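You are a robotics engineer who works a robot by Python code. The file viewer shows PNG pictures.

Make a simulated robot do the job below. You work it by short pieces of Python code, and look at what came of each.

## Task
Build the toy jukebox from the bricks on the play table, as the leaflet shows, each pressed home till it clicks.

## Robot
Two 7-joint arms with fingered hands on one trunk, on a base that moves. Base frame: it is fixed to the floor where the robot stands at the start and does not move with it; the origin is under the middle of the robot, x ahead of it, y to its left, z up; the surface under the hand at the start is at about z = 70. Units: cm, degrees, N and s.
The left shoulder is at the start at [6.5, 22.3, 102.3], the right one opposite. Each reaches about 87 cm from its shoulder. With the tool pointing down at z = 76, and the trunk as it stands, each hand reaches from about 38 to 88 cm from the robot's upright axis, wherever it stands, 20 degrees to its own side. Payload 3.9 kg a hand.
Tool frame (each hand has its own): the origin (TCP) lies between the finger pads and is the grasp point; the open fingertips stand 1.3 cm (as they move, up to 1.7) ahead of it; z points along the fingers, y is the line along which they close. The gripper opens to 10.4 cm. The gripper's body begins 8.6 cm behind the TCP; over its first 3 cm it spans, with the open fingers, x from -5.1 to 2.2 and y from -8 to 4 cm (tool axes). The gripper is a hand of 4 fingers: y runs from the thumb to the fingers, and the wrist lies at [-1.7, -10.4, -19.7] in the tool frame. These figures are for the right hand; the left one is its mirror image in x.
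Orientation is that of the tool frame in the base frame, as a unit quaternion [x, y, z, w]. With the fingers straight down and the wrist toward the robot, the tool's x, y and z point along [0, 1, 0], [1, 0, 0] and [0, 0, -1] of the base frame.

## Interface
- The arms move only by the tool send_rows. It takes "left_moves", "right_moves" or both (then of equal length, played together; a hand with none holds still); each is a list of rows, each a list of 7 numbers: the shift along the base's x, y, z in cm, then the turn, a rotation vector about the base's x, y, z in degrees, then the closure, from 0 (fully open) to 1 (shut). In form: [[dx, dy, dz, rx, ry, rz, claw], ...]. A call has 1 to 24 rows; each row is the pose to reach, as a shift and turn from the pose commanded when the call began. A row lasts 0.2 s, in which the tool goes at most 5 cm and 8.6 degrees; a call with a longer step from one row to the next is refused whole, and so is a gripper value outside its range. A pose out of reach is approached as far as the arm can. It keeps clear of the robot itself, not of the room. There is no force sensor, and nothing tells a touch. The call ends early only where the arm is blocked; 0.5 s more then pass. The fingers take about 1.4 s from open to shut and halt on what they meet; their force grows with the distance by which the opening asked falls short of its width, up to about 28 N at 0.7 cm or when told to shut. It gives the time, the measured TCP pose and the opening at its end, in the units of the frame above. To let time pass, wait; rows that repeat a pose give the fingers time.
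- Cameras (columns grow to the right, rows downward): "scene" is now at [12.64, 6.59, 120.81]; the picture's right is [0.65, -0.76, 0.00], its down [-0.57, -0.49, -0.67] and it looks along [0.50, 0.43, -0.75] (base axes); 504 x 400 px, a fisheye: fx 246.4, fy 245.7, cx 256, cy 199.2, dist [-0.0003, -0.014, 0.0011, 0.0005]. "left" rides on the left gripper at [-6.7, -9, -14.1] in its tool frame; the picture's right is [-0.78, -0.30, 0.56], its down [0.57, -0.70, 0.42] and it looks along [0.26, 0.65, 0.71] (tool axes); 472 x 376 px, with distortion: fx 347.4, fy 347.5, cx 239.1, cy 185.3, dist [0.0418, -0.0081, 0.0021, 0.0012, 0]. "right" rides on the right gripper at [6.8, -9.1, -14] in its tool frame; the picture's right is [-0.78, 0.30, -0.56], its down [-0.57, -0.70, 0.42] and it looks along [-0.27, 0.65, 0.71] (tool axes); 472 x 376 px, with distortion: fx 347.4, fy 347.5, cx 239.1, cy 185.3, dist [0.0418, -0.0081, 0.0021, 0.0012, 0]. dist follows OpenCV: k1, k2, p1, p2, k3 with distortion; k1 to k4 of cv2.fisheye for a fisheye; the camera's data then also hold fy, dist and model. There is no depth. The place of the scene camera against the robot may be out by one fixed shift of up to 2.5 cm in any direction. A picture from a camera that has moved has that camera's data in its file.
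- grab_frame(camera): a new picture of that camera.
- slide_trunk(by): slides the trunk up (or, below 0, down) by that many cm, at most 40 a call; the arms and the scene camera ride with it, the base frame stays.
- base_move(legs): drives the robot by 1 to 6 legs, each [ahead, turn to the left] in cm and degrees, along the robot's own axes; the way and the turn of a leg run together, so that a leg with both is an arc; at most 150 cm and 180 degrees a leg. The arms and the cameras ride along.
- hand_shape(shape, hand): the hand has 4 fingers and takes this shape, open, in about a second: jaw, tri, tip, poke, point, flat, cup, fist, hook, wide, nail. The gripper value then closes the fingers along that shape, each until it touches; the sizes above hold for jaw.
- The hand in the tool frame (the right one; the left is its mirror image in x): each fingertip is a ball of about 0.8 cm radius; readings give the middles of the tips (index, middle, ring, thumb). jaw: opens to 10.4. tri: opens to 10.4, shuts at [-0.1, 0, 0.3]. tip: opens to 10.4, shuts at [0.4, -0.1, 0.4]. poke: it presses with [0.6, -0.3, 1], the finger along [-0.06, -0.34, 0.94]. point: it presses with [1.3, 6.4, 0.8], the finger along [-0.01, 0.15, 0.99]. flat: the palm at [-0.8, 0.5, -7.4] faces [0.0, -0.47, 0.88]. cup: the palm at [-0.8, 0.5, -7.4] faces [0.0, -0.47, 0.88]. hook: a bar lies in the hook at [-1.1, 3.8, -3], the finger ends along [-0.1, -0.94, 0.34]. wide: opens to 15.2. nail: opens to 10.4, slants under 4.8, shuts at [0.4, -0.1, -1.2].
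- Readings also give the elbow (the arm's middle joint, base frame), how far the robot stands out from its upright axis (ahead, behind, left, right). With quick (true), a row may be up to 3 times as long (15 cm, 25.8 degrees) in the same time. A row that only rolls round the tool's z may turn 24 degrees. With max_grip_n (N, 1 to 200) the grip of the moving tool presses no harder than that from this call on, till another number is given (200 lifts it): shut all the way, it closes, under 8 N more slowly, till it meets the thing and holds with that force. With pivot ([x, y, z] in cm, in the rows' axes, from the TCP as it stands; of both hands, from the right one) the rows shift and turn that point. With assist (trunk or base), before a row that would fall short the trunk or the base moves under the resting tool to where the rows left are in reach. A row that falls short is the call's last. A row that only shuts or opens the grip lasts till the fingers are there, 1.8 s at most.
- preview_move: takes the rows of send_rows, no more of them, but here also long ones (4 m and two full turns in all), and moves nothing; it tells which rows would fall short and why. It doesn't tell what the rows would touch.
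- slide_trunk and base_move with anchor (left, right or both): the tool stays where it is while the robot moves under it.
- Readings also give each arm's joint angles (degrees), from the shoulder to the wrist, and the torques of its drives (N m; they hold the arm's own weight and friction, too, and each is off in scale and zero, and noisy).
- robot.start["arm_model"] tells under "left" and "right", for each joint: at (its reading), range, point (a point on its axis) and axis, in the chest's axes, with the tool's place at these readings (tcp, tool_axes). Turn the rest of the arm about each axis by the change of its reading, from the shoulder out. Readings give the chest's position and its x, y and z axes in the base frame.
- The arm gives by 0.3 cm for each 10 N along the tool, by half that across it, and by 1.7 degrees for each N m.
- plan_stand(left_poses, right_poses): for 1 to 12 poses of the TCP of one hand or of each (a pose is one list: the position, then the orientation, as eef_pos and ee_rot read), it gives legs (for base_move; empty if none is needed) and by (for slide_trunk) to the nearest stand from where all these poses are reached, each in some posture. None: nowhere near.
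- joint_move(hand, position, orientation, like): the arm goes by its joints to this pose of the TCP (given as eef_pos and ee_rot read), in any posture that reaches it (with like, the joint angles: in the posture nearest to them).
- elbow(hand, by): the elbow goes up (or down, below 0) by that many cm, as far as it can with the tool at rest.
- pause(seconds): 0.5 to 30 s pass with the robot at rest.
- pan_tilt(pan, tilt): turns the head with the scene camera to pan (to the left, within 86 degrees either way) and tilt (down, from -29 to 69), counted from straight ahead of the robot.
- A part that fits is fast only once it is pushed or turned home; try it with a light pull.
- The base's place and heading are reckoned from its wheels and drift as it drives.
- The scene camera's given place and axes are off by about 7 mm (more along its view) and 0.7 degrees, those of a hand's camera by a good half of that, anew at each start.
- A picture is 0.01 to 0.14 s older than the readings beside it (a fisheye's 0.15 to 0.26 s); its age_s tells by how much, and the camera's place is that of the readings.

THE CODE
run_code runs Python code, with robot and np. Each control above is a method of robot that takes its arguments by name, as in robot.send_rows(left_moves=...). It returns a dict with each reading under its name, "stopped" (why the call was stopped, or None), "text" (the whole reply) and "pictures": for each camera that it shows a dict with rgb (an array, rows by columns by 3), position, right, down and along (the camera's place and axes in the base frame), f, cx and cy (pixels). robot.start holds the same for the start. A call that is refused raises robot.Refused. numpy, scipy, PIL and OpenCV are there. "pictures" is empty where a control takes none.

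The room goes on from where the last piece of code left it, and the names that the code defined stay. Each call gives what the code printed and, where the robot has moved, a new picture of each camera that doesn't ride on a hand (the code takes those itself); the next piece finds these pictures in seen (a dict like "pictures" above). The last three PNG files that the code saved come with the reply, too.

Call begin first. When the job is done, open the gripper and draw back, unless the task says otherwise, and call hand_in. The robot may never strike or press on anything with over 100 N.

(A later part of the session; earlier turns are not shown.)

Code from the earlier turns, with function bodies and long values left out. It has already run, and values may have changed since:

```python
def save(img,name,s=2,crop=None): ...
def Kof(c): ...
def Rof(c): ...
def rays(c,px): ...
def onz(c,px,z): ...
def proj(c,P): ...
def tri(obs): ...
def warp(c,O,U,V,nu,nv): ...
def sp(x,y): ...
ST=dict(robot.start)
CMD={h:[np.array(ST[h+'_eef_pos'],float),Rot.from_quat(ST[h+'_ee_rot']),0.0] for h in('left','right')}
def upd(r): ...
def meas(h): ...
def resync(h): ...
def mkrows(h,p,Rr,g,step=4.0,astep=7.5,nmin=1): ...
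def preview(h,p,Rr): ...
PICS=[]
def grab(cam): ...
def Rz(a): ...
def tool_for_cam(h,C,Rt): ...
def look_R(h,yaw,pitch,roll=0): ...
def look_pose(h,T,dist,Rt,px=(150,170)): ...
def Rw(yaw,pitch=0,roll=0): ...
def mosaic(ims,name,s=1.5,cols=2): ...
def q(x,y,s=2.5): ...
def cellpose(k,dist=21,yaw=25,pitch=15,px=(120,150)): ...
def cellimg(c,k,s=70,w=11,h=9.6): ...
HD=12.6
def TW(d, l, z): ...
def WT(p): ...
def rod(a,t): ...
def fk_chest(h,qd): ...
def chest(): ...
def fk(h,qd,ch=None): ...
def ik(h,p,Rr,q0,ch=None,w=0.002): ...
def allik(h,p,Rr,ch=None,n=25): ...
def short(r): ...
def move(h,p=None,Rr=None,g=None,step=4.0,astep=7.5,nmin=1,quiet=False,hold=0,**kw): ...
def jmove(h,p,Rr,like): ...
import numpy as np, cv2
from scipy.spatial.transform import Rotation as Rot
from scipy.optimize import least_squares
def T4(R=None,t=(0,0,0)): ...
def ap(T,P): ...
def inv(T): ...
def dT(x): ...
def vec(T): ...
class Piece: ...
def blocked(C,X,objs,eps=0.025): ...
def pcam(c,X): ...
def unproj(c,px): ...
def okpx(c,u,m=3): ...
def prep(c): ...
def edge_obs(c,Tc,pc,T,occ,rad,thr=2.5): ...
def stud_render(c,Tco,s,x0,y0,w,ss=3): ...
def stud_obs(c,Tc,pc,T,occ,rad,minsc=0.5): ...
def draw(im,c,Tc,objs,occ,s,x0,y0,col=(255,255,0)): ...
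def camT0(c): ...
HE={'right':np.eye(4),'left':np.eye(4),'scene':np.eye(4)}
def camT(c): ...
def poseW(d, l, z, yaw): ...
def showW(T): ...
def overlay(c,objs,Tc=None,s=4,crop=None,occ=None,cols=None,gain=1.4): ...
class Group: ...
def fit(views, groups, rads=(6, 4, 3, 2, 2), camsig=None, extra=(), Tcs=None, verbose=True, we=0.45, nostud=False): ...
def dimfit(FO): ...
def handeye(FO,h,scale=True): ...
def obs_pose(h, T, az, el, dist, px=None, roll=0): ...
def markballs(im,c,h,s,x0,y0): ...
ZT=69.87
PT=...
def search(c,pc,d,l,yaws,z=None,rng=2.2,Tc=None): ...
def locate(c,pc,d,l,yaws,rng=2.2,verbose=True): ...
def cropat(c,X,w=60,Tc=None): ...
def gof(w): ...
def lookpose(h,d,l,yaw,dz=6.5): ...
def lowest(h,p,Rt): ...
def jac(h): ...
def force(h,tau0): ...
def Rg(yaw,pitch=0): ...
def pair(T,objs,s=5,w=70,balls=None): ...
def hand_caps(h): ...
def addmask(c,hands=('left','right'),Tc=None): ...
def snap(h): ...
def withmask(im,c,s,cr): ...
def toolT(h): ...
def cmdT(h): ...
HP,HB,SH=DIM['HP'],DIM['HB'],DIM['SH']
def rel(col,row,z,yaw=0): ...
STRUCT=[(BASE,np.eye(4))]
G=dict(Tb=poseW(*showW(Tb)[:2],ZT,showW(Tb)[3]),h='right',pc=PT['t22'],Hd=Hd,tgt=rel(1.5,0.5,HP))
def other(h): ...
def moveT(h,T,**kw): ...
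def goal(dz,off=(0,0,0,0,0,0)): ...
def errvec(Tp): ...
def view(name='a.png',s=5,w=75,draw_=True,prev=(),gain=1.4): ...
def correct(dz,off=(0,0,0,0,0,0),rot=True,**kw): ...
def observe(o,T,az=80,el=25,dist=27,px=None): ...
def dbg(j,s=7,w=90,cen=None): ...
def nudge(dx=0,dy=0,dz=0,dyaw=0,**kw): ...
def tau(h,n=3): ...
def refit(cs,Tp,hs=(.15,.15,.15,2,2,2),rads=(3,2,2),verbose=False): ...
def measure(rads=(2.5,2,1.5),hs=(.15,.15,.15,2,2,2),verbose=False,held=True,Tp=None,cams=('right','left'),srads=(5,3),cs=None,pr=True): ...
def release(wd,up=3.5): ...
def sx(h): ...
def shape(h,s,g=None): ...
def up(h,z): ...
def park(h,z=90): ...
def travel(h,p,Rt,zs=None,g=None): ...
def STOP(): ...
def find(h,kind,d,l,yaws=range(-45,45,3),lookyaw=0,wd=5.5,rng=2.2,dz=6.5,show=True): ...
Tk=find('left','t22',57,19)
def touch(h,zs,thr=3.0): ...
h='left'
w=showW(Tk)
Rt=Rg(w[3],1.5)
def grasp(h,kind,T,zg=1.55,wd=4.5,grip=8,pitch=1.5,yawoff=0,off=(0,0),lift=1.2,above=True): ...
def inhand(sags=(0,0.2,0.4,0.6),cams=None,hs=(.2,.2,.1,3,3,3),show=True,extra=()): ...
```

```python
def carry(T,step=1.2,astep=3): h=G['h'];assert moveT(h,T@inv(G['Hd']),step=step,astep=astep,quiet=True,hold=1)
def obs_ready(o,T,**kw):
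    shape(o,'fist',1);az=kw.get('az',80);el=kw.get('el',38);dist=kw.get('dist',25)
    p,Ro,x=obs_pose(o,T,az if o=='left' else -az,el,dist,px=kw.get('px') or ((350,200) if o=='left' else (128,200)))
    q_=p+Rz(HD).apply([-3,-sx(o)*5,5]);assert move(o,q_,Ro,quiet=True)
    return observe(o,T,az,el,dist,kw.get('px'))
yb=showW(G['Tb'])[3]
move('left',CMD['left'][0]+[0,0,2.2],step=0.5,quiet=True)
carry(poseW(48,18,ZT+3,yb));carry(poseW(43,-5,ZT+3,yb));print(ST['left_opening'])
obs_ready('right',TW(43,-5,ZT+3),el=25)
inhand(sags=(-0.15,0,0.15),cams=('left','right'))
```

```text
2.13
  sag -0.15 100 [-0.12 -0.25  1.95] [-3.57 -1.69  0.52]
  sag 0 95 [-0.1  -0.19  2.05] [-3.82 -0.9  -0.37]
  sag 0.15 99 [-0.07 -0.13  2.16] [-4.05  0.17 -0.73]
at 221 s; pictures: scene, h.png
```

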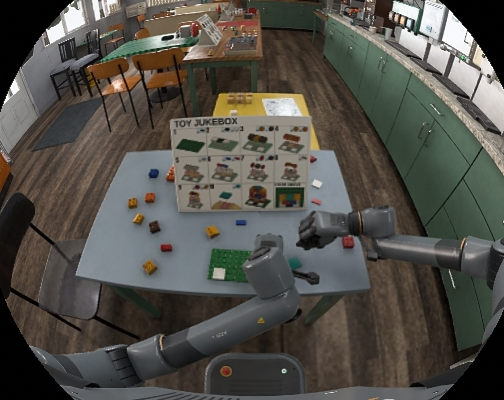

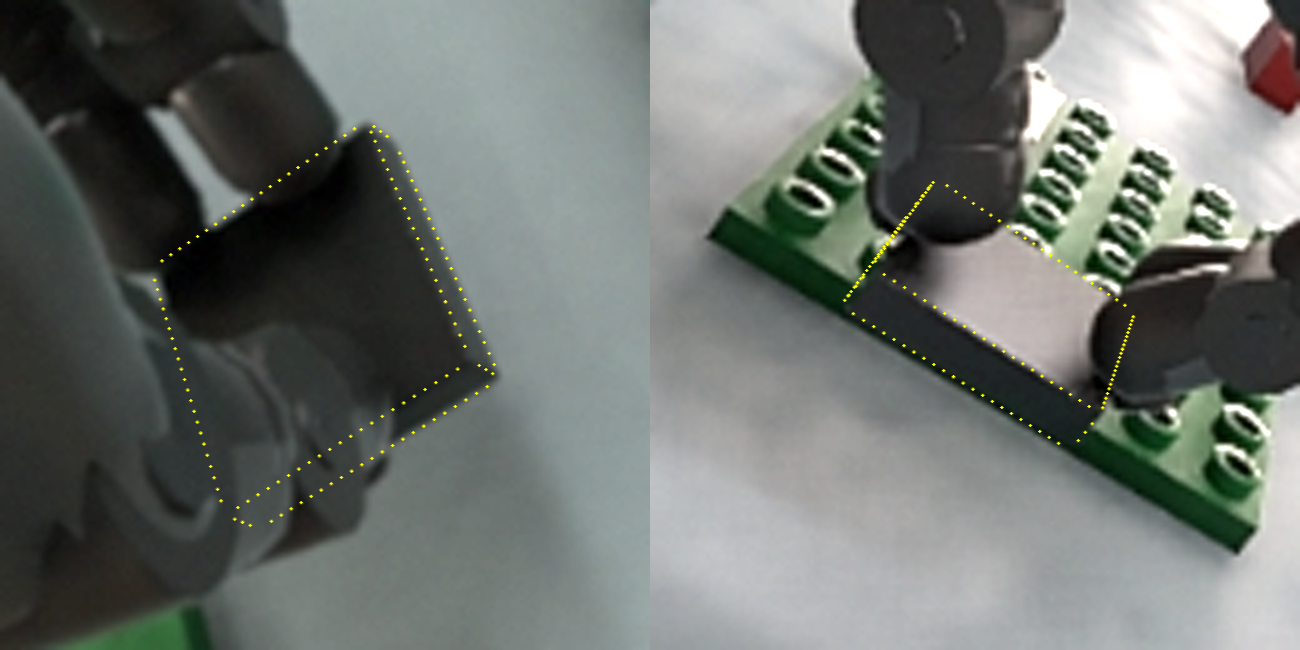

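```python
G['tgt']=rel(3.5,0.5,HP)
carry(goal(2.3));carry(goal(1.3),step=0.6)
observe('right',goal(0.6)[:3,3],az=80,el=38,dist=25)
e=measure(cams=('left','right'));e=measure(cams=('left','right'),cs=G['cs']);view()
```

```text
err [ 0.08 -0.14  1.28  0.08  0.36  1.1 ] | inl [(220, 0.89, 19), (28, 0.71, 0), (209, 0.67, 26), (16, 0.69, 0)] | plate [44.55  5.57 -4.11]
err [ 0.07 -0.17  1.31 -0.51  0.91  1.2 ] | inl [(220, 0.89, 19), (29, 0.76, 0), (209, 0.67, 26), (18, 0.67, 0)] | plate [44.55  5.57 -4.11]
at 226 s; pictures: scene, a.png
```

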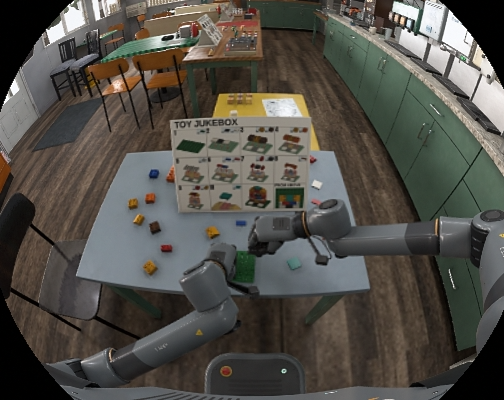

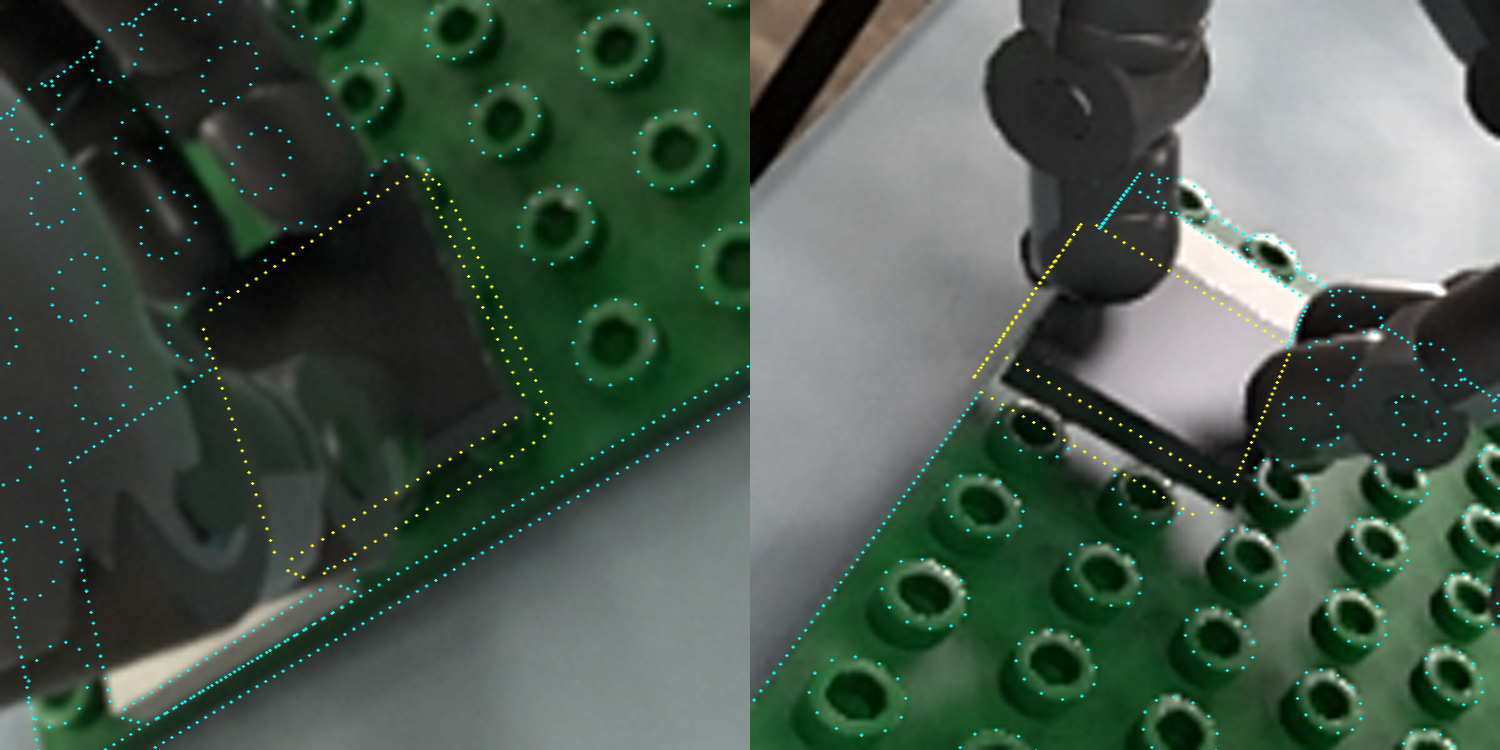

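```python
ls=[c for c in PICS if c['cam']=='left'][-2:]
cr=(220,175,340,295)
Tn=toolT('left')@G['Hd']
mosaic([overlay(ls[0],[],s=5,crop=cr,gain=2.5),overlay(ls[1],[],s=5,crop=cr,gain=2.5),overlay(ls[1],[(G['pc'],Tn)],s=5,crop=cr,gain=2.5)],'a.png',0.9,3)
print(G['Hd'][:3,3],G['r']['x'],ST['left_opening'],ST['left_fingertips'])
for c in ls: print(inv(T4(c['tR'],c['tp']))@camT(c))
```

```text
[-0.1  -0.31  1.87] [-0.   -0.    0.    0.    0.    0.   -0.01 -0.02  0.02 -0.56  0.59  0.09 -0.   -0.09 -0.06  0.06  0.18 -0.16  0.06 -0.12 -0.   -0.08 -0.06  0.05] 2.13 [[-0.76, 1.45, 0.31], [1.07, 1.73, 0.26], [3.0, -0.54, -6.36], [0.0, -1.65, 0.2]]
[[ -0.78   0.57   0.27  -6.98]
 [ -0.29  -0.71   0.65  -9.46]
 [  0.56   0.42   0.71 -14.35]
 [  0.     0.     0.     1.  ]]
[[ -0.78   0.57   0.27  -6.86]
 [ -0.29  -0.71   0.65  -9.23]
 [  0.56   0.42   0.71 -14.52]
 [  0.     0.     0.     1.  ]]
at 226 s; pictures: a.png
```

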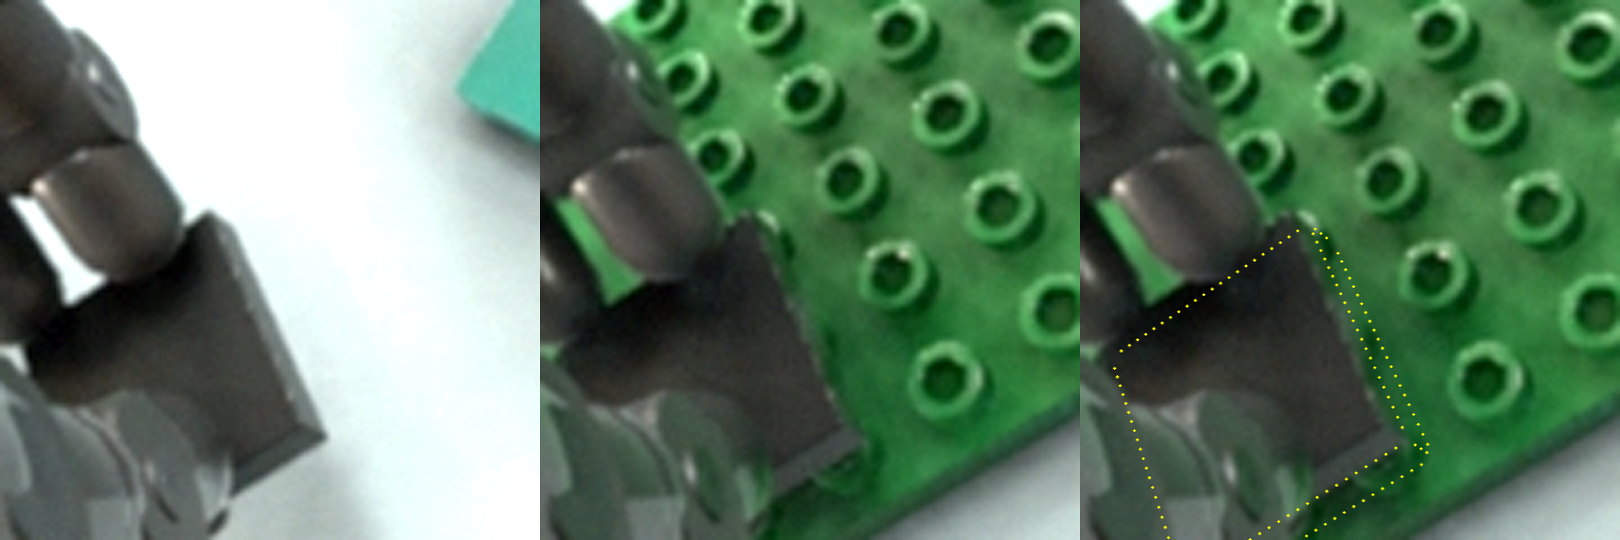

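```python
CT={};CT0={}
for h in('left','right'):
    Ms=[inv(T4(c['tR'],c['tp']))@camT0(c) for c in PICS if c['cam']==h]
    CT0[h]=T4(Rot.from_matrix([M[:3,:3] for M in Ms]).mean(),np.mean([M[:3,3] for M in Ms],0));CT[h]=CT0[h]@HE[h]
    print(h,len(Ms),CT0[h][:3,3],np.std([vec(inv(CT0[h])@M) for M in Ms],0),CT[h][:3,3])
def camT(c):
    A=camT0(c)@HE[c['cam']]
    if c['cam']=='scene': return A
    B=T4(c['tR'],c['tp'])@CT[c['cam']];return A@dT(0.5*vec(inv(A)@B))
def measure(rads=(2.5,2,1.5),hs=(.15,.15,.15,2,2,2),verbose=False,held=True,Tp=None,srads=(5,3),cs=None,pr=True):
    h=G['h'];cs=cs or [snap(h),snap(other(h))];csig=[.08,.08,.08,.2,.2,.2]
    T0=camT(cs[0])@inv(CT[h])@G['Hd'] if Tp is None else Tp
    gs=Group(STRUCT,G['Tb'],[.5,.5,0,0,0,2])
    r=fit(cs,[gs],rads=srads,camsig=csig,extra=[(G['pc'],T0)],verbose=False)
    T0=r['Tc'][0]@inv(CT[h])@G['Hd'] if Tp is None else gs.T@inv(G['Tb'])@T0
    gp=Group([(G['pc'],np.eye(4))],T0,hs)
    r=fit(cs,[gs,gp],rads=rads,camsig=csig,verbose=verbose,xc0=r['x'][6:])
    G['Tb']=gs.T;G['Tp']=gp.T;G['cs']=cs;G['r']=r
    if held: G['Hd']=CT[h]@inv(r['Tc'][0])@gp.T
    e=errvec(gp.T)
    if pr: print('err',e,'| inl',[(i[2],round(i[3],2),i[5]) for i in r['info']],'| plate',showW(gs.T)[[0,1,3]],'| Hd',G['Hd'][:3,3])
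    return e
def inhand(sags=(0,0.2,0.4,0.6),cams=None,hs=(.2,.2,.1,3,3,3),show=True,extra=(),cs=None):
    h=G['h'];cams=cams or (h,);cs=cs or [snap(k) for k in cams];best=[];Tt=camT(cs[0])@inv(CT[h])
    for s in sags:
        g=Group([(G['pc'],np.eye(4))],T4(None,[0,0,-s])@Tt@G['Hd'],hs)
        r=fit(cs,[g],rads=(4,3,2,1.5),camsig=[[0]*6 if c['cam']==h else [.08,.08,.08,.2,.2,.2] for c in cs],verbose=False,extra=extra)
        sc=sum(i[2]*i[3]+8*i[5] for i in r['info']);best.append((sc,s,g.T,r));print('  sag',s,round(sc),(inv(Tt)@g.T)[:3,3],showW(g.T)[3:])
    sc,s,T,r=max(best,key=lambda x:x[0]);G['Hd']=inv(Tt)@T
    if show: mosaic([overlay(c,[(G['pc'],T)],Tc=Tc,s=5,crop=cropat(c,T[:3,3],65)) for c,Tc in zip(cs,r['Tc'])],'h.png',1,len(cs))
cs=G['cs'];G['Hd'][:3,3]=[0,0,2.0]
inhand(sags=(0,),cs=PICS[-4:-2],show=False)
e=measure(cs=cs);e=measure(cs=cs);view()
```

```text
left 48 [ -6.71  -8.97 -14.16] [0.08 0.1  0.07 0.08 0.07 0.09] [ -6.8   -9.36 -14.49]
right 57 [  6.77  -9.   -13.99] [0.08 0.08 0.07 0.09 0.1  0.08] [  6.33  -8.24 -13.83]
  sag 0 97 [ 0.11 -0.03  1.97] [-3.79 -0.43  0.67]
err [-0.07  0.15  1.42  1.18 -0.85  0.27] | inl [(221, 0.85, 19), (53, 0.79, 0), (209, 0.67, 27), (59, 0.97, 0)] | plate [44.52  5.65 -4.07] | Hd [ 0.08 -0.1   1.81]
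err [-0.07  0.14  1.42  1.07 -0.91  0.39] | inl [(221, 0.85, 19), (53, 0.81, 0), (209, 0.66, 27), (59, 0.97, 0)] | plate [44.51  5.65 -4.06] | Hd [ 0.07 -0.11  1.8 ]
at 226 s; pictures: a.png
```

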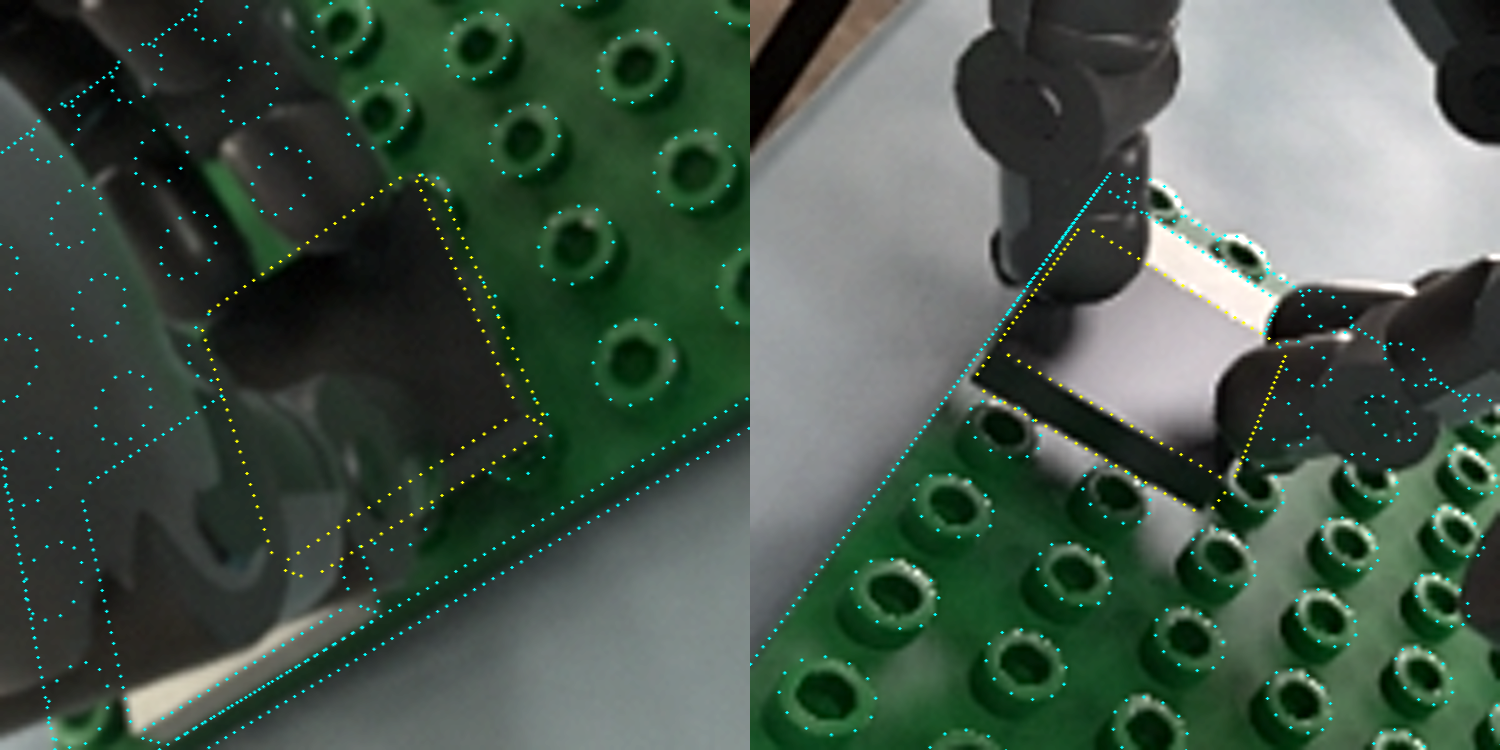

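```python
def align(dz,off=(0,0),tol=0.04,n=4,hs=(.1,.1,.1,1.5,1.5,1.5),rot=True):
    for i in range(n):
        e=errvec(G['Tp']);d=np.array([off[0],off[1],dz])-e[:3]
        if i>0 and np.abs(d[:2]).max()<tol and abs(d[2])<0.15 and abs(e[5])<0.7: break
        k=1.0 if i==0 else 0.7
        h=G['h'];c=G['Tp'][:3,3];Rb=G['Tb'][:3,:3]@G['tgt'][:3,:3]
        rv=-e[3:]*np.where(np.abs(e[3:])>[0.8,0.8,0.4],0.8,0)*(1 if rot else 0)
        D=T4(None,c+Rb@(d*[k,k,1]))@T4(Rot.from_rotvec(np.radians(Rb@rv)))@T4(None,-c)
        moveT(h,D@cmdT(h),step=0.6,astep=2,hold=2,quiet=True);measure(hs=hs)
align(0.85,(0.05,0));align(0.56,(0.04,0));view()
```

```text
err [ 0.09 -0.01  0.84  0.5  -0.58 -0.33] | inl [(210, 0.96, 18), (47, 0.83, 0), (209, 0.67, 25), (50, 0.96, 0)] | plate [44.48  5.68 -4.02] | Hd [ 0.06 -0.14  1.83]
err [-0.03  0.03  0.53  0.72 -0.62 -0.82] | inl [(169, 0.8, 18), (44, 0.8, 0), (215, 0.65, 24), (55, 0.95, 0)] | plate [44.47  5.65 -3.94] | Hd [ 0.05 -0.13  1.82]
err [ 0.09  0.03  0.62  0.85 -0.57 -0.47] | inl [(171, 0.88, 18), (60, 0.78, 0), (213, 0.65, 26), (58, 0.97, 0)] | plate [44.45  5.62 -3.98] | Hd [ 0.06 -0.1   1.86]
err [-0.03 -0.03  0.47 -0.15 -0.76 -0.03] | inl [(140, 0.81, 18), (48, 0.94, 0), (217, 0.67, 25), (41, 0.9, 0)] | plate [44.48  5.65 -3.96] | Hd [ 0.05 -0.1   1.84]
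err [ 0.07 -0.02  0.58 -0.12 -0.77  0.03] | inl [(165, 0.87, 18), (48, 0.88, 0), (215, 0.66, 24), (39, 0.9, 0)] | plate [44.49  5.65 -3.97] | Hd [ 0.06 -0.1   1.85]
at 230 s; pictures: scene, a.png
```

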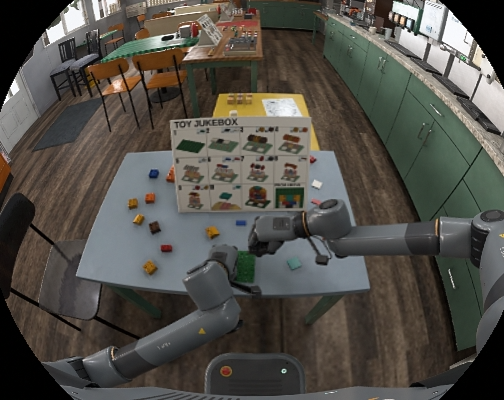

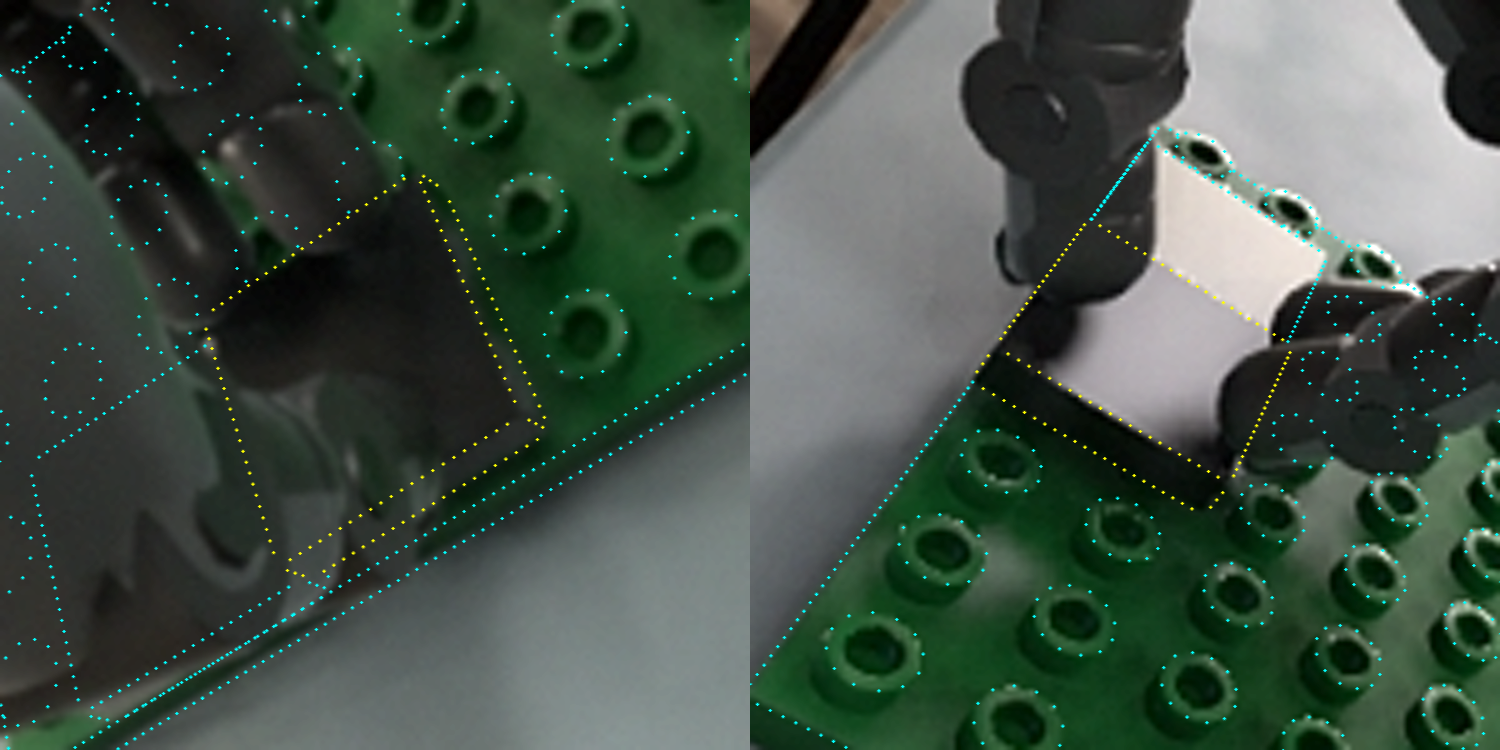

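```python
def press(fmax=24,n=14,dz=0.17,hs=(.1,.1,.1,1.5,1.5,1.5),stall=None,t0=None):
    h=G['h'];G['tau0']=tau(h,2) if t0 is None else t0
    for i in range(n):
        nudge(dz=-dz);F=force(h,G['tau0']);e=measure(hs=hs,pr=False)
        print('F',F.round(1),'z %.2f cmd %.2f'%(meas(h)[0][2]-ZT,CMD[h][0][2]-ZT),'op',ST[h+'_opening'],'err',e,'Hdz %.2f'%G['Hd'][2,3])
        if F[2]<-fmax: break
        if stall and F[2]<-stall[0] and e[2]>stall[1]: print('stalled');break
    return e
e=press(stall=(7,0.43));view()
```

```text
F [ 0.1 -0.3  0.1] z 2.89 cmd 2.94 op 2.13 err [ 0.06  0.02  0.46 -0.07 -0.71  0.15] Hdz 1.85
F [ 1.2 -0.7 -3.1] z 2.83 cmd 2.77 op 2.14 err [ 0.09 -0.04  0.39  0.22 -1.13  0.26] Hdz 1.83
F [-0.2 -0.4 -3.7] z 2.81 cmd 2.60 op 2.16 err [ 0.1  -0.04  0.39  0.49 -0.95  0.51] Hdz 1.81
F [-0.8 -1.1 -7.2] z 2.80 cmd 2.43 op 2.21 err [ 0.09 -0.03  0.38  0.76 -0.93  0.08] Hdz 1.79
F [-0.1  0.1 -9.4] z 2.79 cmd 2.26 op 2.21 err [ 0.09 -0.02  0.38  0.71 -0.82 -0.25] Hdz 1.77
F [  1.8  -2.2 -13.6] z 2.76 cmd 2.09 op 2.23 err [ 0.11 -0.08  0.39  0.81 -0.95 -0.74] Hdz 1.76
F [  1.2  -1.2 -15.3] z 2.76 cmd 1.92 op 2.22 err [ 0.12 -0.07  0.4   0.98 -0.98 -1.11] Hdz 1.73
F [  2.4  -2.2 -19.6] z 2.75 cmd 1.75 op 2.27 err [ 0.12 -0.07  0.4   1.22 -0.98 -1.15] Hdz 1.71
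F [  3.3  -2.9 -23.5] z 2.74 cmd 1.58 op 2.28 err [ 0.11 -0.07  0.39  1.07 -1.09 -1.17] Hdz 1.72
F [  3.   -2.9 -24.9] z 2.73 cmd 1.41 op 2.28 err [ 0.12 -0.08  0.4   1.04 -0.99 -1.19] Hdz 1.72
at 236 s; pictures: scene, a.png
```

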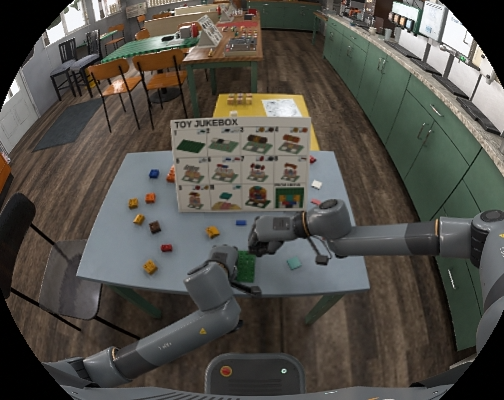

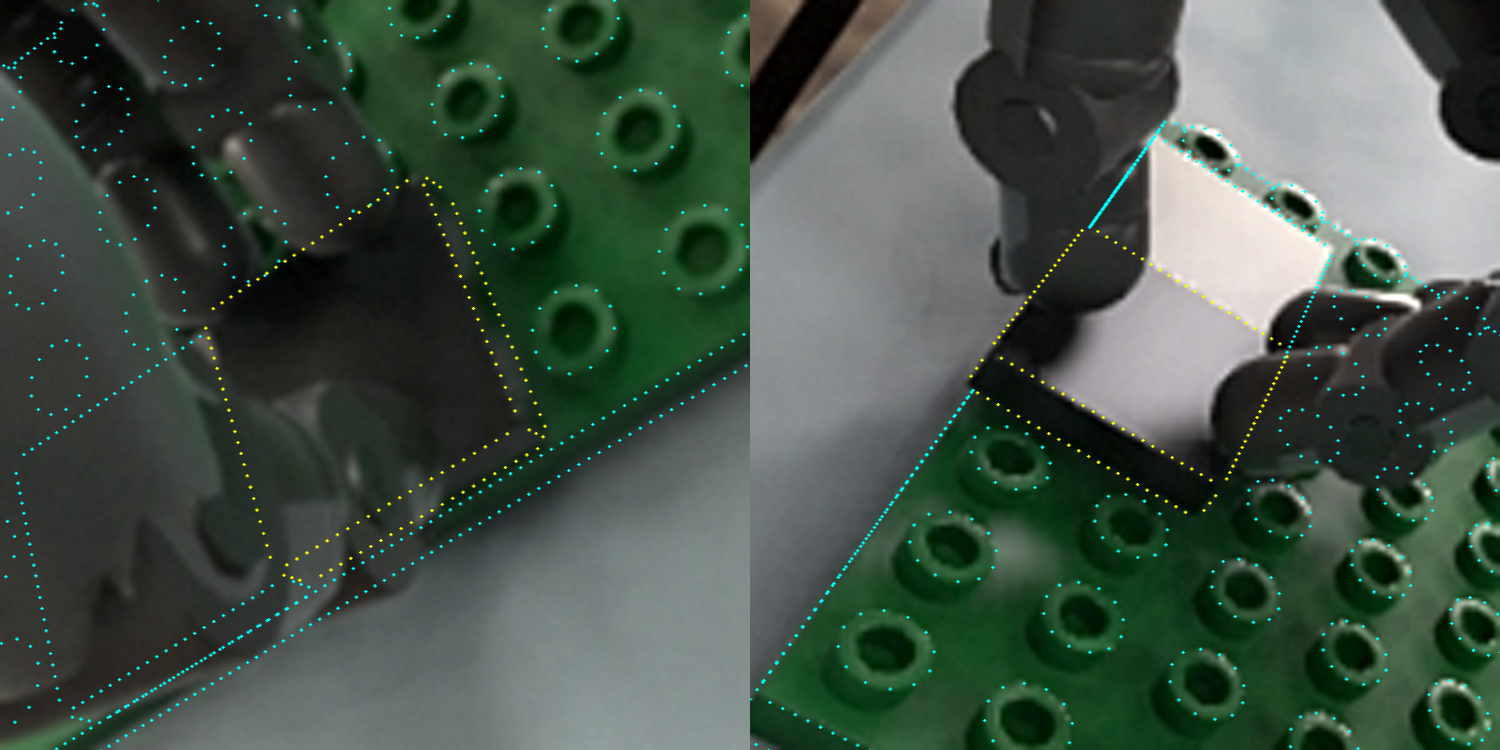

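```python
def unload(extra=0.0):
    h=G['h'];p=CMD[h][0].copy();p[2]=meas(h)[0][2]+extra;move(h,p,step=0.4,quiet=True,hold=1)
unload(0.2);e=measure();print(force('left',G['tau0']))
for i in range(3):
    if np.abs(e[:2]-[0.01,0]).max()<0.035: break
    nudge(dx=-(e[0]-0.01)*0.5,dy=-e[1]*0.5,hold=2);e=measure();print(force('left',G['tau0']))
```

```text
err [ 0.13 -0.09  0.46  0.29 -0.56 -0.27] | inl [(123, 0.77, 18), (53, 0.64, 0), (219, 0.65, 24), (54, 0.94, 0)] | plate [44.48  5.6  -4.  ] | Hd [ 0.05 -0.17  1.77]
[-0.93  0.37  0.89]
err [ 0.03 -0.08  0.51 -0.1  -0.43 -0.08] | inl [(148, 0.7, 18), (44, 0.91, 0), (217, 0.67, 24), (43, 0.86, 0)] | plate [44.48  5.58 -3.98] | Hd [ 0.05 -0.15  1.76]
[ 0.44 -0.1  -0.53]
err [-0.01  0.03  0.5  -0.08 -0.34  0.18] | inl [(161, 0.87, 18), (50, 0.8, 0), (216, 0.67, 24), (45, 0.91, 0)] | plate [44.49  5.6  -3.98] | Hd [ 0.07 -0.13  1.8 ]
[ 0.11 -0.26  0.1 ]
at 238 s; pictures: scene
```

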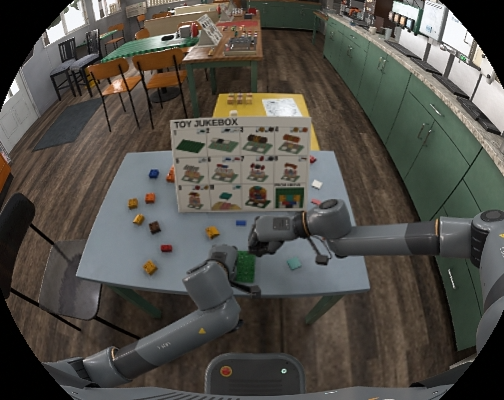

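```python
e=press(stall=(15,0.33));view()
```

```text
F [-0.2 -0.2  0.1] z 2.86 cmd 2.76 op 2.18 err [ 0.01  0.04  0.38  0.02 -0.52  0.25] Hdz 1.80
F [ 0.7 -0.9 -3.3] z 2.72 cmd 2.59 op 2.18 err [-0.03  0.04  0.33  0.08 -1.01 -0.14] Hdz 1.77
F [ 1.7 -0.  -6.1] z 2.69 cmd 2.42 op 2.18 err [-0.02  0.04  0.32 -0.01 -1.39 -0.26] Hdz 1.76
F [ 1.  -1.2 -7.1] z 2.76 cmd 2.25 op 2.2 err [-0.02  0.04  0.3   0.13 -1.39 -0.45] Hdz 1.77
F [  1.   -2.4 -11.3] z 2.73 cmd 2.08 op 2.22 err [-0.03  0.02  0.27  0.4  -1.26 -0.2 ] Hdz 1.77
F [  0.7  -2.5 -10.9] z 2.62 cmd 1.91 op 2.22 err [-0.01 -0.03  0.2   0.79 -0.94 -0.22] Hdz 1.73
F [  0.1  -2.2 -11.4] z 2.38 cmd 1.74 op 2.23 err [-0.02 -0.02  0.08  0.72  0.39 -0.03] Hdz 1.69
F [  2.8  -2.9 -16.1] z 2.37 cmd 1.57 op 2.21 err [-0.01 -0.03  0.08  0.58  0.45  0.02] Hdz 1.68
F [  4.5  -4.  -21.3] z 2.35 cmd 1.40 op 2.27 err [-0.01 -0.02  0.08  0.61  0.58 -0.01] Hdz 1.66
F [  4.3  -2.6 -22.7] z 2.35 cmd 1.23 op 2.27 err [-0.02 -0.02  0.08  0.48  0.7   0.08] Hdz 1.65
F [  4.1  -3.  -26. ] z 2.34 cmd 1.06 op 2.28 err [-0.02 -0.02  0.08  0.47  0.72 -0.01] Hdz 1.62
at 245 s; pictures: scene, a.png
```

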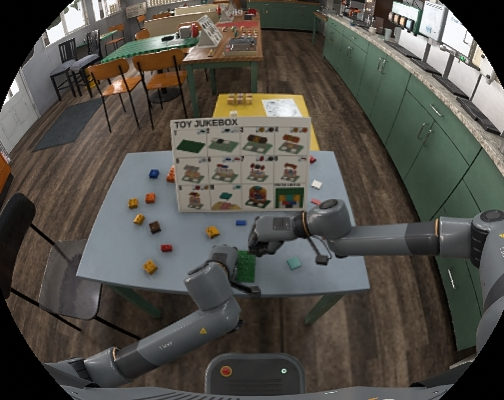

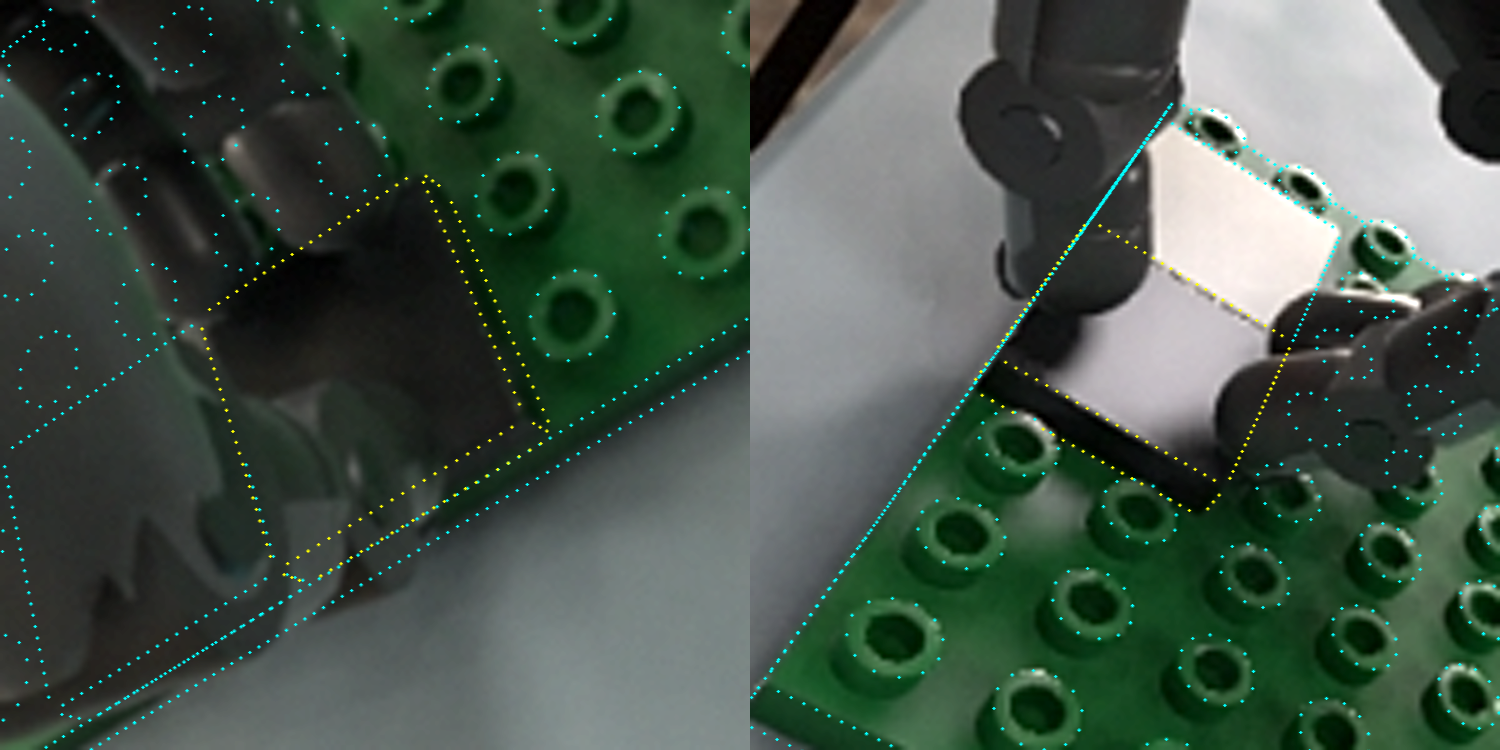

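```python
def check(dz0=0.05,shift=(3.5,-1,1.5),**kw):
    h=G['h'];move(h,CMD[h][0]+G['Tb'][:3,:3]@(np.array(shift)*[sx(h),1,1]),g=gof(6),quiet=True,hold=1)
    e=measure(Tp=goal(dz0),held=False);view(draw_=False,w=kw.get('w',60),s=kw.get('s',6));return e
release(4.4);e=check()
```

```text
err [-0.02 -0.05  0.06 -0.41  0.22  0.72] | inl [(465, 0.94, 37), (87, 0.8, 0), (281, 0.7, 35), (87, 0.89, 0)] | plate [44.46  5.59 -3.31] | Hd [ 0.06 -0.27  1.62]
at 249 s; pictures: scene, a.png
```

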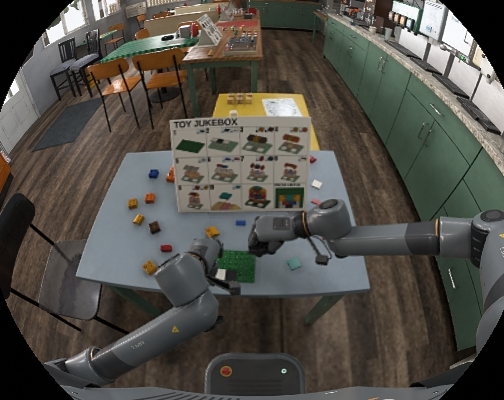

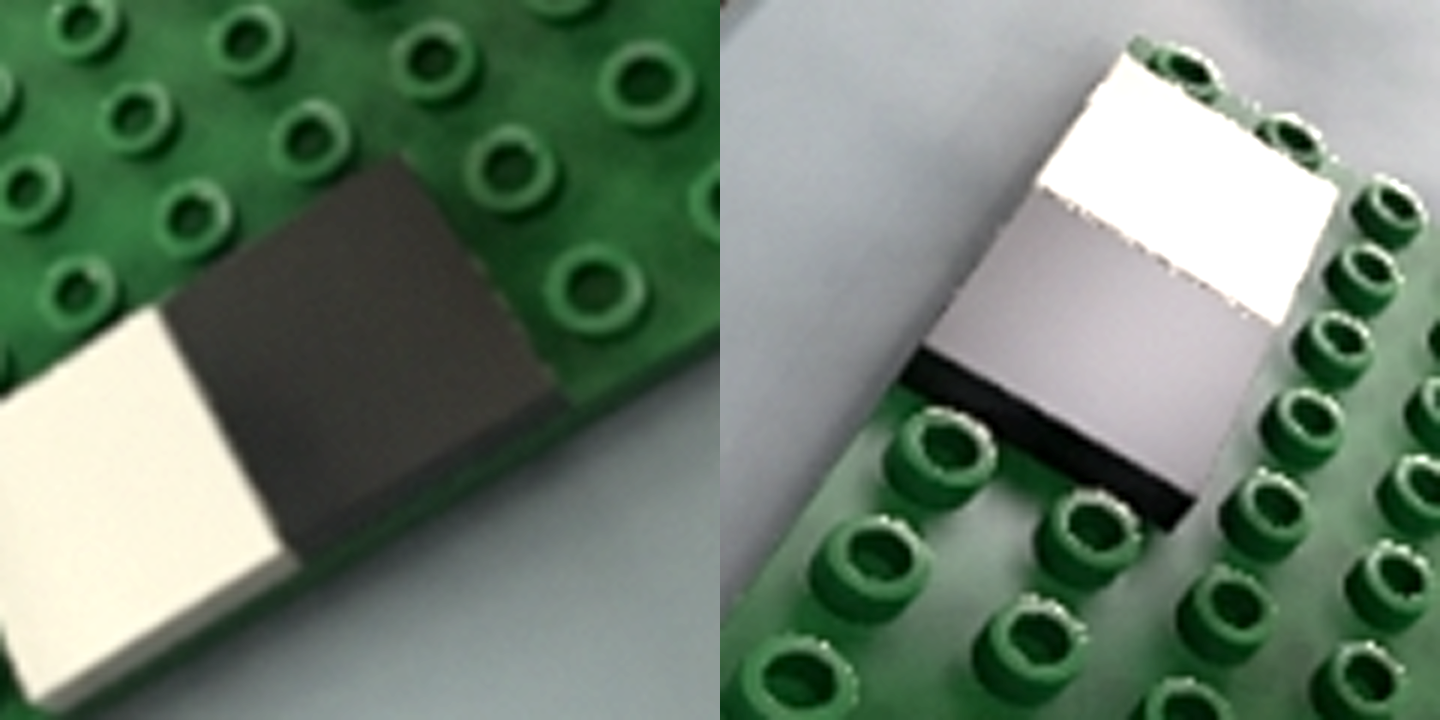

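```python
STRUCT.append((PT['t22'],G['tgt']))
def calib(c):
    T=camT(c);d=dict(c);d.update(position=T[:3,3],right=T[:3,0],down=T[:3,1],along=T[:3,2]);return d
P_=lambda i:calib(PICS[i])
LF={}
for n,o in dict(TL=[(4,q(449,122)),(6,q(623,302)),(22,q(572,170)),(23,q(847,193))],BL=[(4,q(86,467)),(6,q(250,620)),(21,q(1153,422)),(22,q(1125,465))],TR=[(19,q(665,201)),(20,q(327,204))],BR=[(5,q(364,800)),(19,q(40,465))],SL=[(21,q(890,285)),(22,q(765,462)),(23,q(956,513))],SR=[(19,q(441,517)),(20,q(223,549))],supR=[(19,q(419,388)),(20,q(134,403))],supL=[(22,q(803,343)),(23,q(1036,382))]).items():
    P,e=tri([(P_(i),px) for i,px in o]);LF[n]=WT(P);print(n,LF[n],np.abs(e).max())
for n,i,k,d,l,ys in[('whiteR',20,'t22',75,-23.5,range(-45,45,3)),('redtile',19,'t12',67,-22,range(-90,90,3)),('plateB',20,'p33',88,-17,range(-45,45,3)),('plateA',19,'p33',88,-3.2,range(-45,45,3)),('brown2',23,'b22',91.5,17.6,range(-45,45,3)),('red12',23,'b12',92,29,range(-90,90,3)),('arch',23,'arch',82,29,range(-90,90,3)),('orangeL',21,'b22',69,35.7,range(-45,45,3)),('yel2',21,'b22',66.8,42,range(-45,45,3))]:
    print(n,showW(locate(PICS[i],PT[k],d,l,ys,verbose=False))[:4])
```

```text
TL [78.15 24.17 96.33] 1.7
BL [63.21 24.04 70.09] 0.8
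TR [ 78.66 -17.7   95.99] 0.8
BR [ 63.33 -17.98  70.35] 0.9
SL [82.54 23.95 69.5 ] 0.4
SR [ 82.36 -18.12  70.49] 0.4
supR [81.26 -9.91 70.6 ] 0.5
supL [81.12 16.17 70.79] 0.0
whiteR [ 75.08 -23.71  69.87 -31.05]
redtile [ 66.93 -22.01  69.87 -27.68]
plateB [ 88.86 -16.63  69.87   9.78]
plateA [ 88.62  -2.38  69.87 -45.5 ]
brown2 [ 91.26  18.3   69.87 -36.1 ]
red12 [92.24 29.73 69.87 32.53]
arch [82.11 29.35 69.87 80.09]
orangeL [68.92 35.97 69.87  6.37]
yel2 [66.55 42.34 69.87 15.47]
at 249 s; pictures: none, as the robot has not moved
```

```python
def hand_spheres(h,wd=4.5,shape_='tri'):
    s=sx(h);S=[]
    def cap(a,b,ra,rb,n=5):
        for t in np.linspace(0,1,n): S.append(np.r_[(np.array(a)*(1-t)+np.array(b)*t)*[s,1,1],ra*(1-t)+rb*t])
    y=wd/2+0.8
    if shape_=='tri':
        for x in(1.0,-1.1):
            cap((x,y,.4),(x,y+1.35,-.4),.9,.95,2);cap((x,y+1.35,-.4),(x,y+2.6,-2.8),.95,1.1,3);cap((x,y+2.6,-2.8),(x,3.9,-7.3),1.1,1.3,4)
        cap((0,-y,.3),(0,-y-.8,-1.3),.95,1.2,2);cap((0,-y-.8,-1.3),(0,-y*.55-2.6,-5),1.2,1.5,4);cap((0,-y*.55-2.6,-5),(0,-2,-9.5),1.6,2.6,3)
        cap((-3.3,3,-7.3),(-3.2,2.2,-3),1.2,1.1,3);cap((-3.2,2.2,-3),(-3,-.7,-5.4),1.1,1,3)
    else:
        cap((2.1,1.5,-2),(1.5,-3,-5.5),1.2,1.8,4);cap((1,2.6,-3),(-3.3,2.6,-3),1.4,1.4,4);cap((1,3,-7),(-3.3,3,-7),1.6,1.6,4)
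    cap((-1.3,0.3,-9.5),(-1.5,-5,-13.5),3.8,4.2,4);cap((-1.5,-5,-13.5),(-1.7,-10.4,-19.7),4.5,5.8,4)
    cap((7.2,-9.7,-15),(8,-10.8,-16.3),2.7,2.7,2);cap((8,-10.8,-16.3),(0,-7,-16),1.8,1.8,4)
    return np.array(S)
def sdbox(P,c,ax,hs_):
    d=np.abs((P-c)@ax)-hs_;return np.linalg.norm(np.maximum(d,0),axis=1)+np.minimum(d.max(1),0)
WOFF=[np.eye(4)]
def leaf_d(Pw):
    a=np.arctan2(15.2,26.2);ax=np.array([[np.sin(a),0,np.cos(a)],[0,1,0],[np.cos(a),0,-np.sin(a)]]).T
    d1=sdbox(Pw,np.array([70.8,3,83.1])+ax[:,2]*0.4,ax,np.array([15.3,21.1,0.5]))
    d2=sdbox(Pw,np.array([78,3.1,77]),np.eye(3),np.array([3.5,13.2,7]))
    d4=sdbox(Pw,np.array([77.5,3.1,86]),np.eye(3),np.array([2.0,13.2,4]))
    d3=sdbox(Pw,np.array([72.9,3,70]),np.eye(3),np.array([9.7,21.1,0.4]))
    return np.minimum(np.minimum(d1,d2),np.minimum(d3,d4))
def clear(h,p,Rt,wd=4.5,shape_='tri',qq=None,ch=None):
    S=hand_spheres(h,wd,shape_);P=p+Rt.apply(S[:,:3]);r=S[:,3]
    if qq is not None:
        pts=fk(h,qq,ch)[2];t=np.linspace(0,1,8)[:,None];P=np.vstack([P,pts[3]*(1-t)+pts[5]*t,pts[1]*(1-t)+pts[3]*t]);r=np.r_[r,[5.5]*8,[6]*8]
    d=leaf_d(WT(P))-r;return d.min(),d.argmin(),(P[:,2]-r)[len(S)-14:].min()-ZT
def chz(z): c,A=chest();return (np.array([c[0],c[1],z]),A)
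qr=np.array([43,35,-50,80,30,-76,30.])
for yaw in(59,-31):
  for zc in(118,110,104):
    for nm,(p,Rt) in dict(grasp=(TW(75.1,-23.7,ZT+1.55),Rg(yaw,1.5)),look=lookpose('right',75.1,-23.7,yaw)).items():
        qq,e,mg=ik('right',p,Rt,qr,chz(zc));print(yaw,zc,nm,qq.round(),round(e,2),round(mg),np.round(clear('right',p,Rt,5.5,qq=qq,ch=chz(zc)),1))
```

```text
59 118 grasp [ 59.  22. -39.  21.  91. -52. -73.] 4.53 19 [0.8 1.  7.3]
59 118 look [ 64.  27. -39.  21.  91. -58. -72.] 4.89 19 [ 6.6  8.  13.2]
59 110 grasp [ 65.  24. -39.  21.  91. -60. -69.] 2.12 19 [0.8 1.  7.3]
59 110 look [ 70.  29. -39.  21.  91. -65. -68.] 3.12 19 [ 6.6  8.  13.2]
59 104 grasp [ 70.  26. -38.  21.  90. -65. -66.] 0.82 19 [0.8 1.  7.3]
59 104 look [ 74.  31. -39.  21.  91. -70. -65.] 2.29 19 [ 6.6  8.  13.2]
-31 118 grasp [ 55.  15. -60.  27.  22. -46.  76.] 0.0 25 [-0.7 41.   7.3]
-31 118 look [ 40.  29. -43.  66.  13. -67.  71.] 0.0 48 [ 4.2 19.  13.2]
-31 110 grasp [ 50.  24. -47.  51.  17. -63.  71.] 0.0 47 [-0.7 41.   7.3]
-31 110 look [ 42.  33. -38.  76.  17. -77.  67.] 0.0 38 [ 4.2 19.  13.2]
-31 104 grasp [ 51.  27. -44.  61.  18. -71.  68.] 0.0 44 [-0.7 41.   7.3]
-31 104 look [ 45.  35. -36.  81.  20. -85.  65.] 0.0 30 [ 4.2 19.  13.2]
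at 249 s; pictures: none, as the robot has not moved
```

```python
park('left');park('right')
upd(robot.pause(seconds=0.6));cS=grab('scene')
# rough scene-camera correction from known points
Xw=np.array([TW(*LF['TL']),TW(*LF['BL']),TW(*LF['TR']),TW(*LF['BR']),TW(75.08,-23.71,70.5),TW(66.93,-22,70.4),TW(68.92,35.97,71),TW(66.55,42.34,71)])
Up=np.array([q(511,362,3),q(536,640,3),q(933,353,3),q(918,634,3),q(950,554,3),q(948,606,3),q(451,595,3),q(399,610,3)])
s=least_squares(lambda x:np.r_[(pcam(cS,ap(inv(camT0(cS)@dT(x)),Xw))-Up).ravel(),x/[2,2,2,1,1,1]*.5],np.zeros(6));print(s.x,np.abs(s.fun).max());HE['scene']=dT(s.x)
c=calib(cS)
print('table',WT(onz(c,[q(230,825,3),q(380,462,3),q(1000,453,3),q(1108,866,3),q(765,873,3)],ZT)))
print('table feet',WT(onz(c,[q(478,953,3),q(925,972,3)],0)))
print('chair feet',WT(onz(c,[q(243,993,3),q(418,1015,3)],0)),'seat',WT(onz(c,[q(120,920,3),q(165,725,3),q(290,950,3)],45)),'back',WT(onz(c,[q(60,582,3),q(10,890,3)],80)))
print('orange chairs feet',WT(onz(c,[q(330,392,3),q(420,385,3),q(458,385,3),q(556,350,3)],0)))
print('cabinets',WT(onz(c,[q(1370,1050,3),q(1275,680,3),q(1160,435,3)],0)))
Y,e=tri([(P_(21),q(485,92)),(P_(4),q(721,246)),(P_(6),q(777,298))]);print('yellow far-left',WT(Y),e)
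print('yellow right edge',WT(onz(P_(19),[q(548,850),q(1025,820)],Y[2])),WT(onz(c,[q(908,282,3),q(958,448,3)],Y[2])),'left edge',WT(onz(P_(23),[q(713,500),q(650,472)],Y[2])))
save(cS['rgb'],'a.png',2.5)
```

```text
[-0.02  0.03  2.63 -0.65  0.58 -0.03] 0.8040186191813632
table [[ 37.55  57.52  69.87]
 [ 96.16  56.5   69.87]
 [ 95.38 -35.12  69.87]
 [ 35.25 -33.62  69.87]
 [ 37.02  -0.77  69.87]]
table feet [[ 41.25  52.31   0.  ]
 [ 38.9  -29.72   0.  ]]
chair feet [[ 23.3  105.47   0.  ]
 [ 27.29  63.16   0.  ]] seat [[ 25.68  99.56  45.  ]
 [ 61.82 103.37  45.  ]
 [ 28.85  63.03  45.  ]] back [[ 64.82 102.17  80.  ]
 [ 20.04  82.53  80.  ]]
orange chairs feet [[228.15 159.6    0.  ]
 [225.44 118.75   0.  ]
 [222.98 102.75   0.  ]
 [241.32  70.46   0.  ]]
cabinets [[  -0.17 -129.26    0.  ]
 [  97.46 -132.74    0.  ]
 [ 195.69 -135.79    0.  ]]
yellow far-left [178.71  23.    55.35] [array([-1. , -1.1]), array([-0. ,  0.1]), array([-1. ,  0.7])]
yellow right edge [[ 96.7  -34.85  55.35]
 [154.59 -36.16  55.35]] [[179.32 -37.3   55.35]
 [114.23 -35.44  55.35]] left edge [[107.22  24.61  55.35]
 [114.87  24.15  55.35]]
at 256 s; pictures: scene, a.png
```

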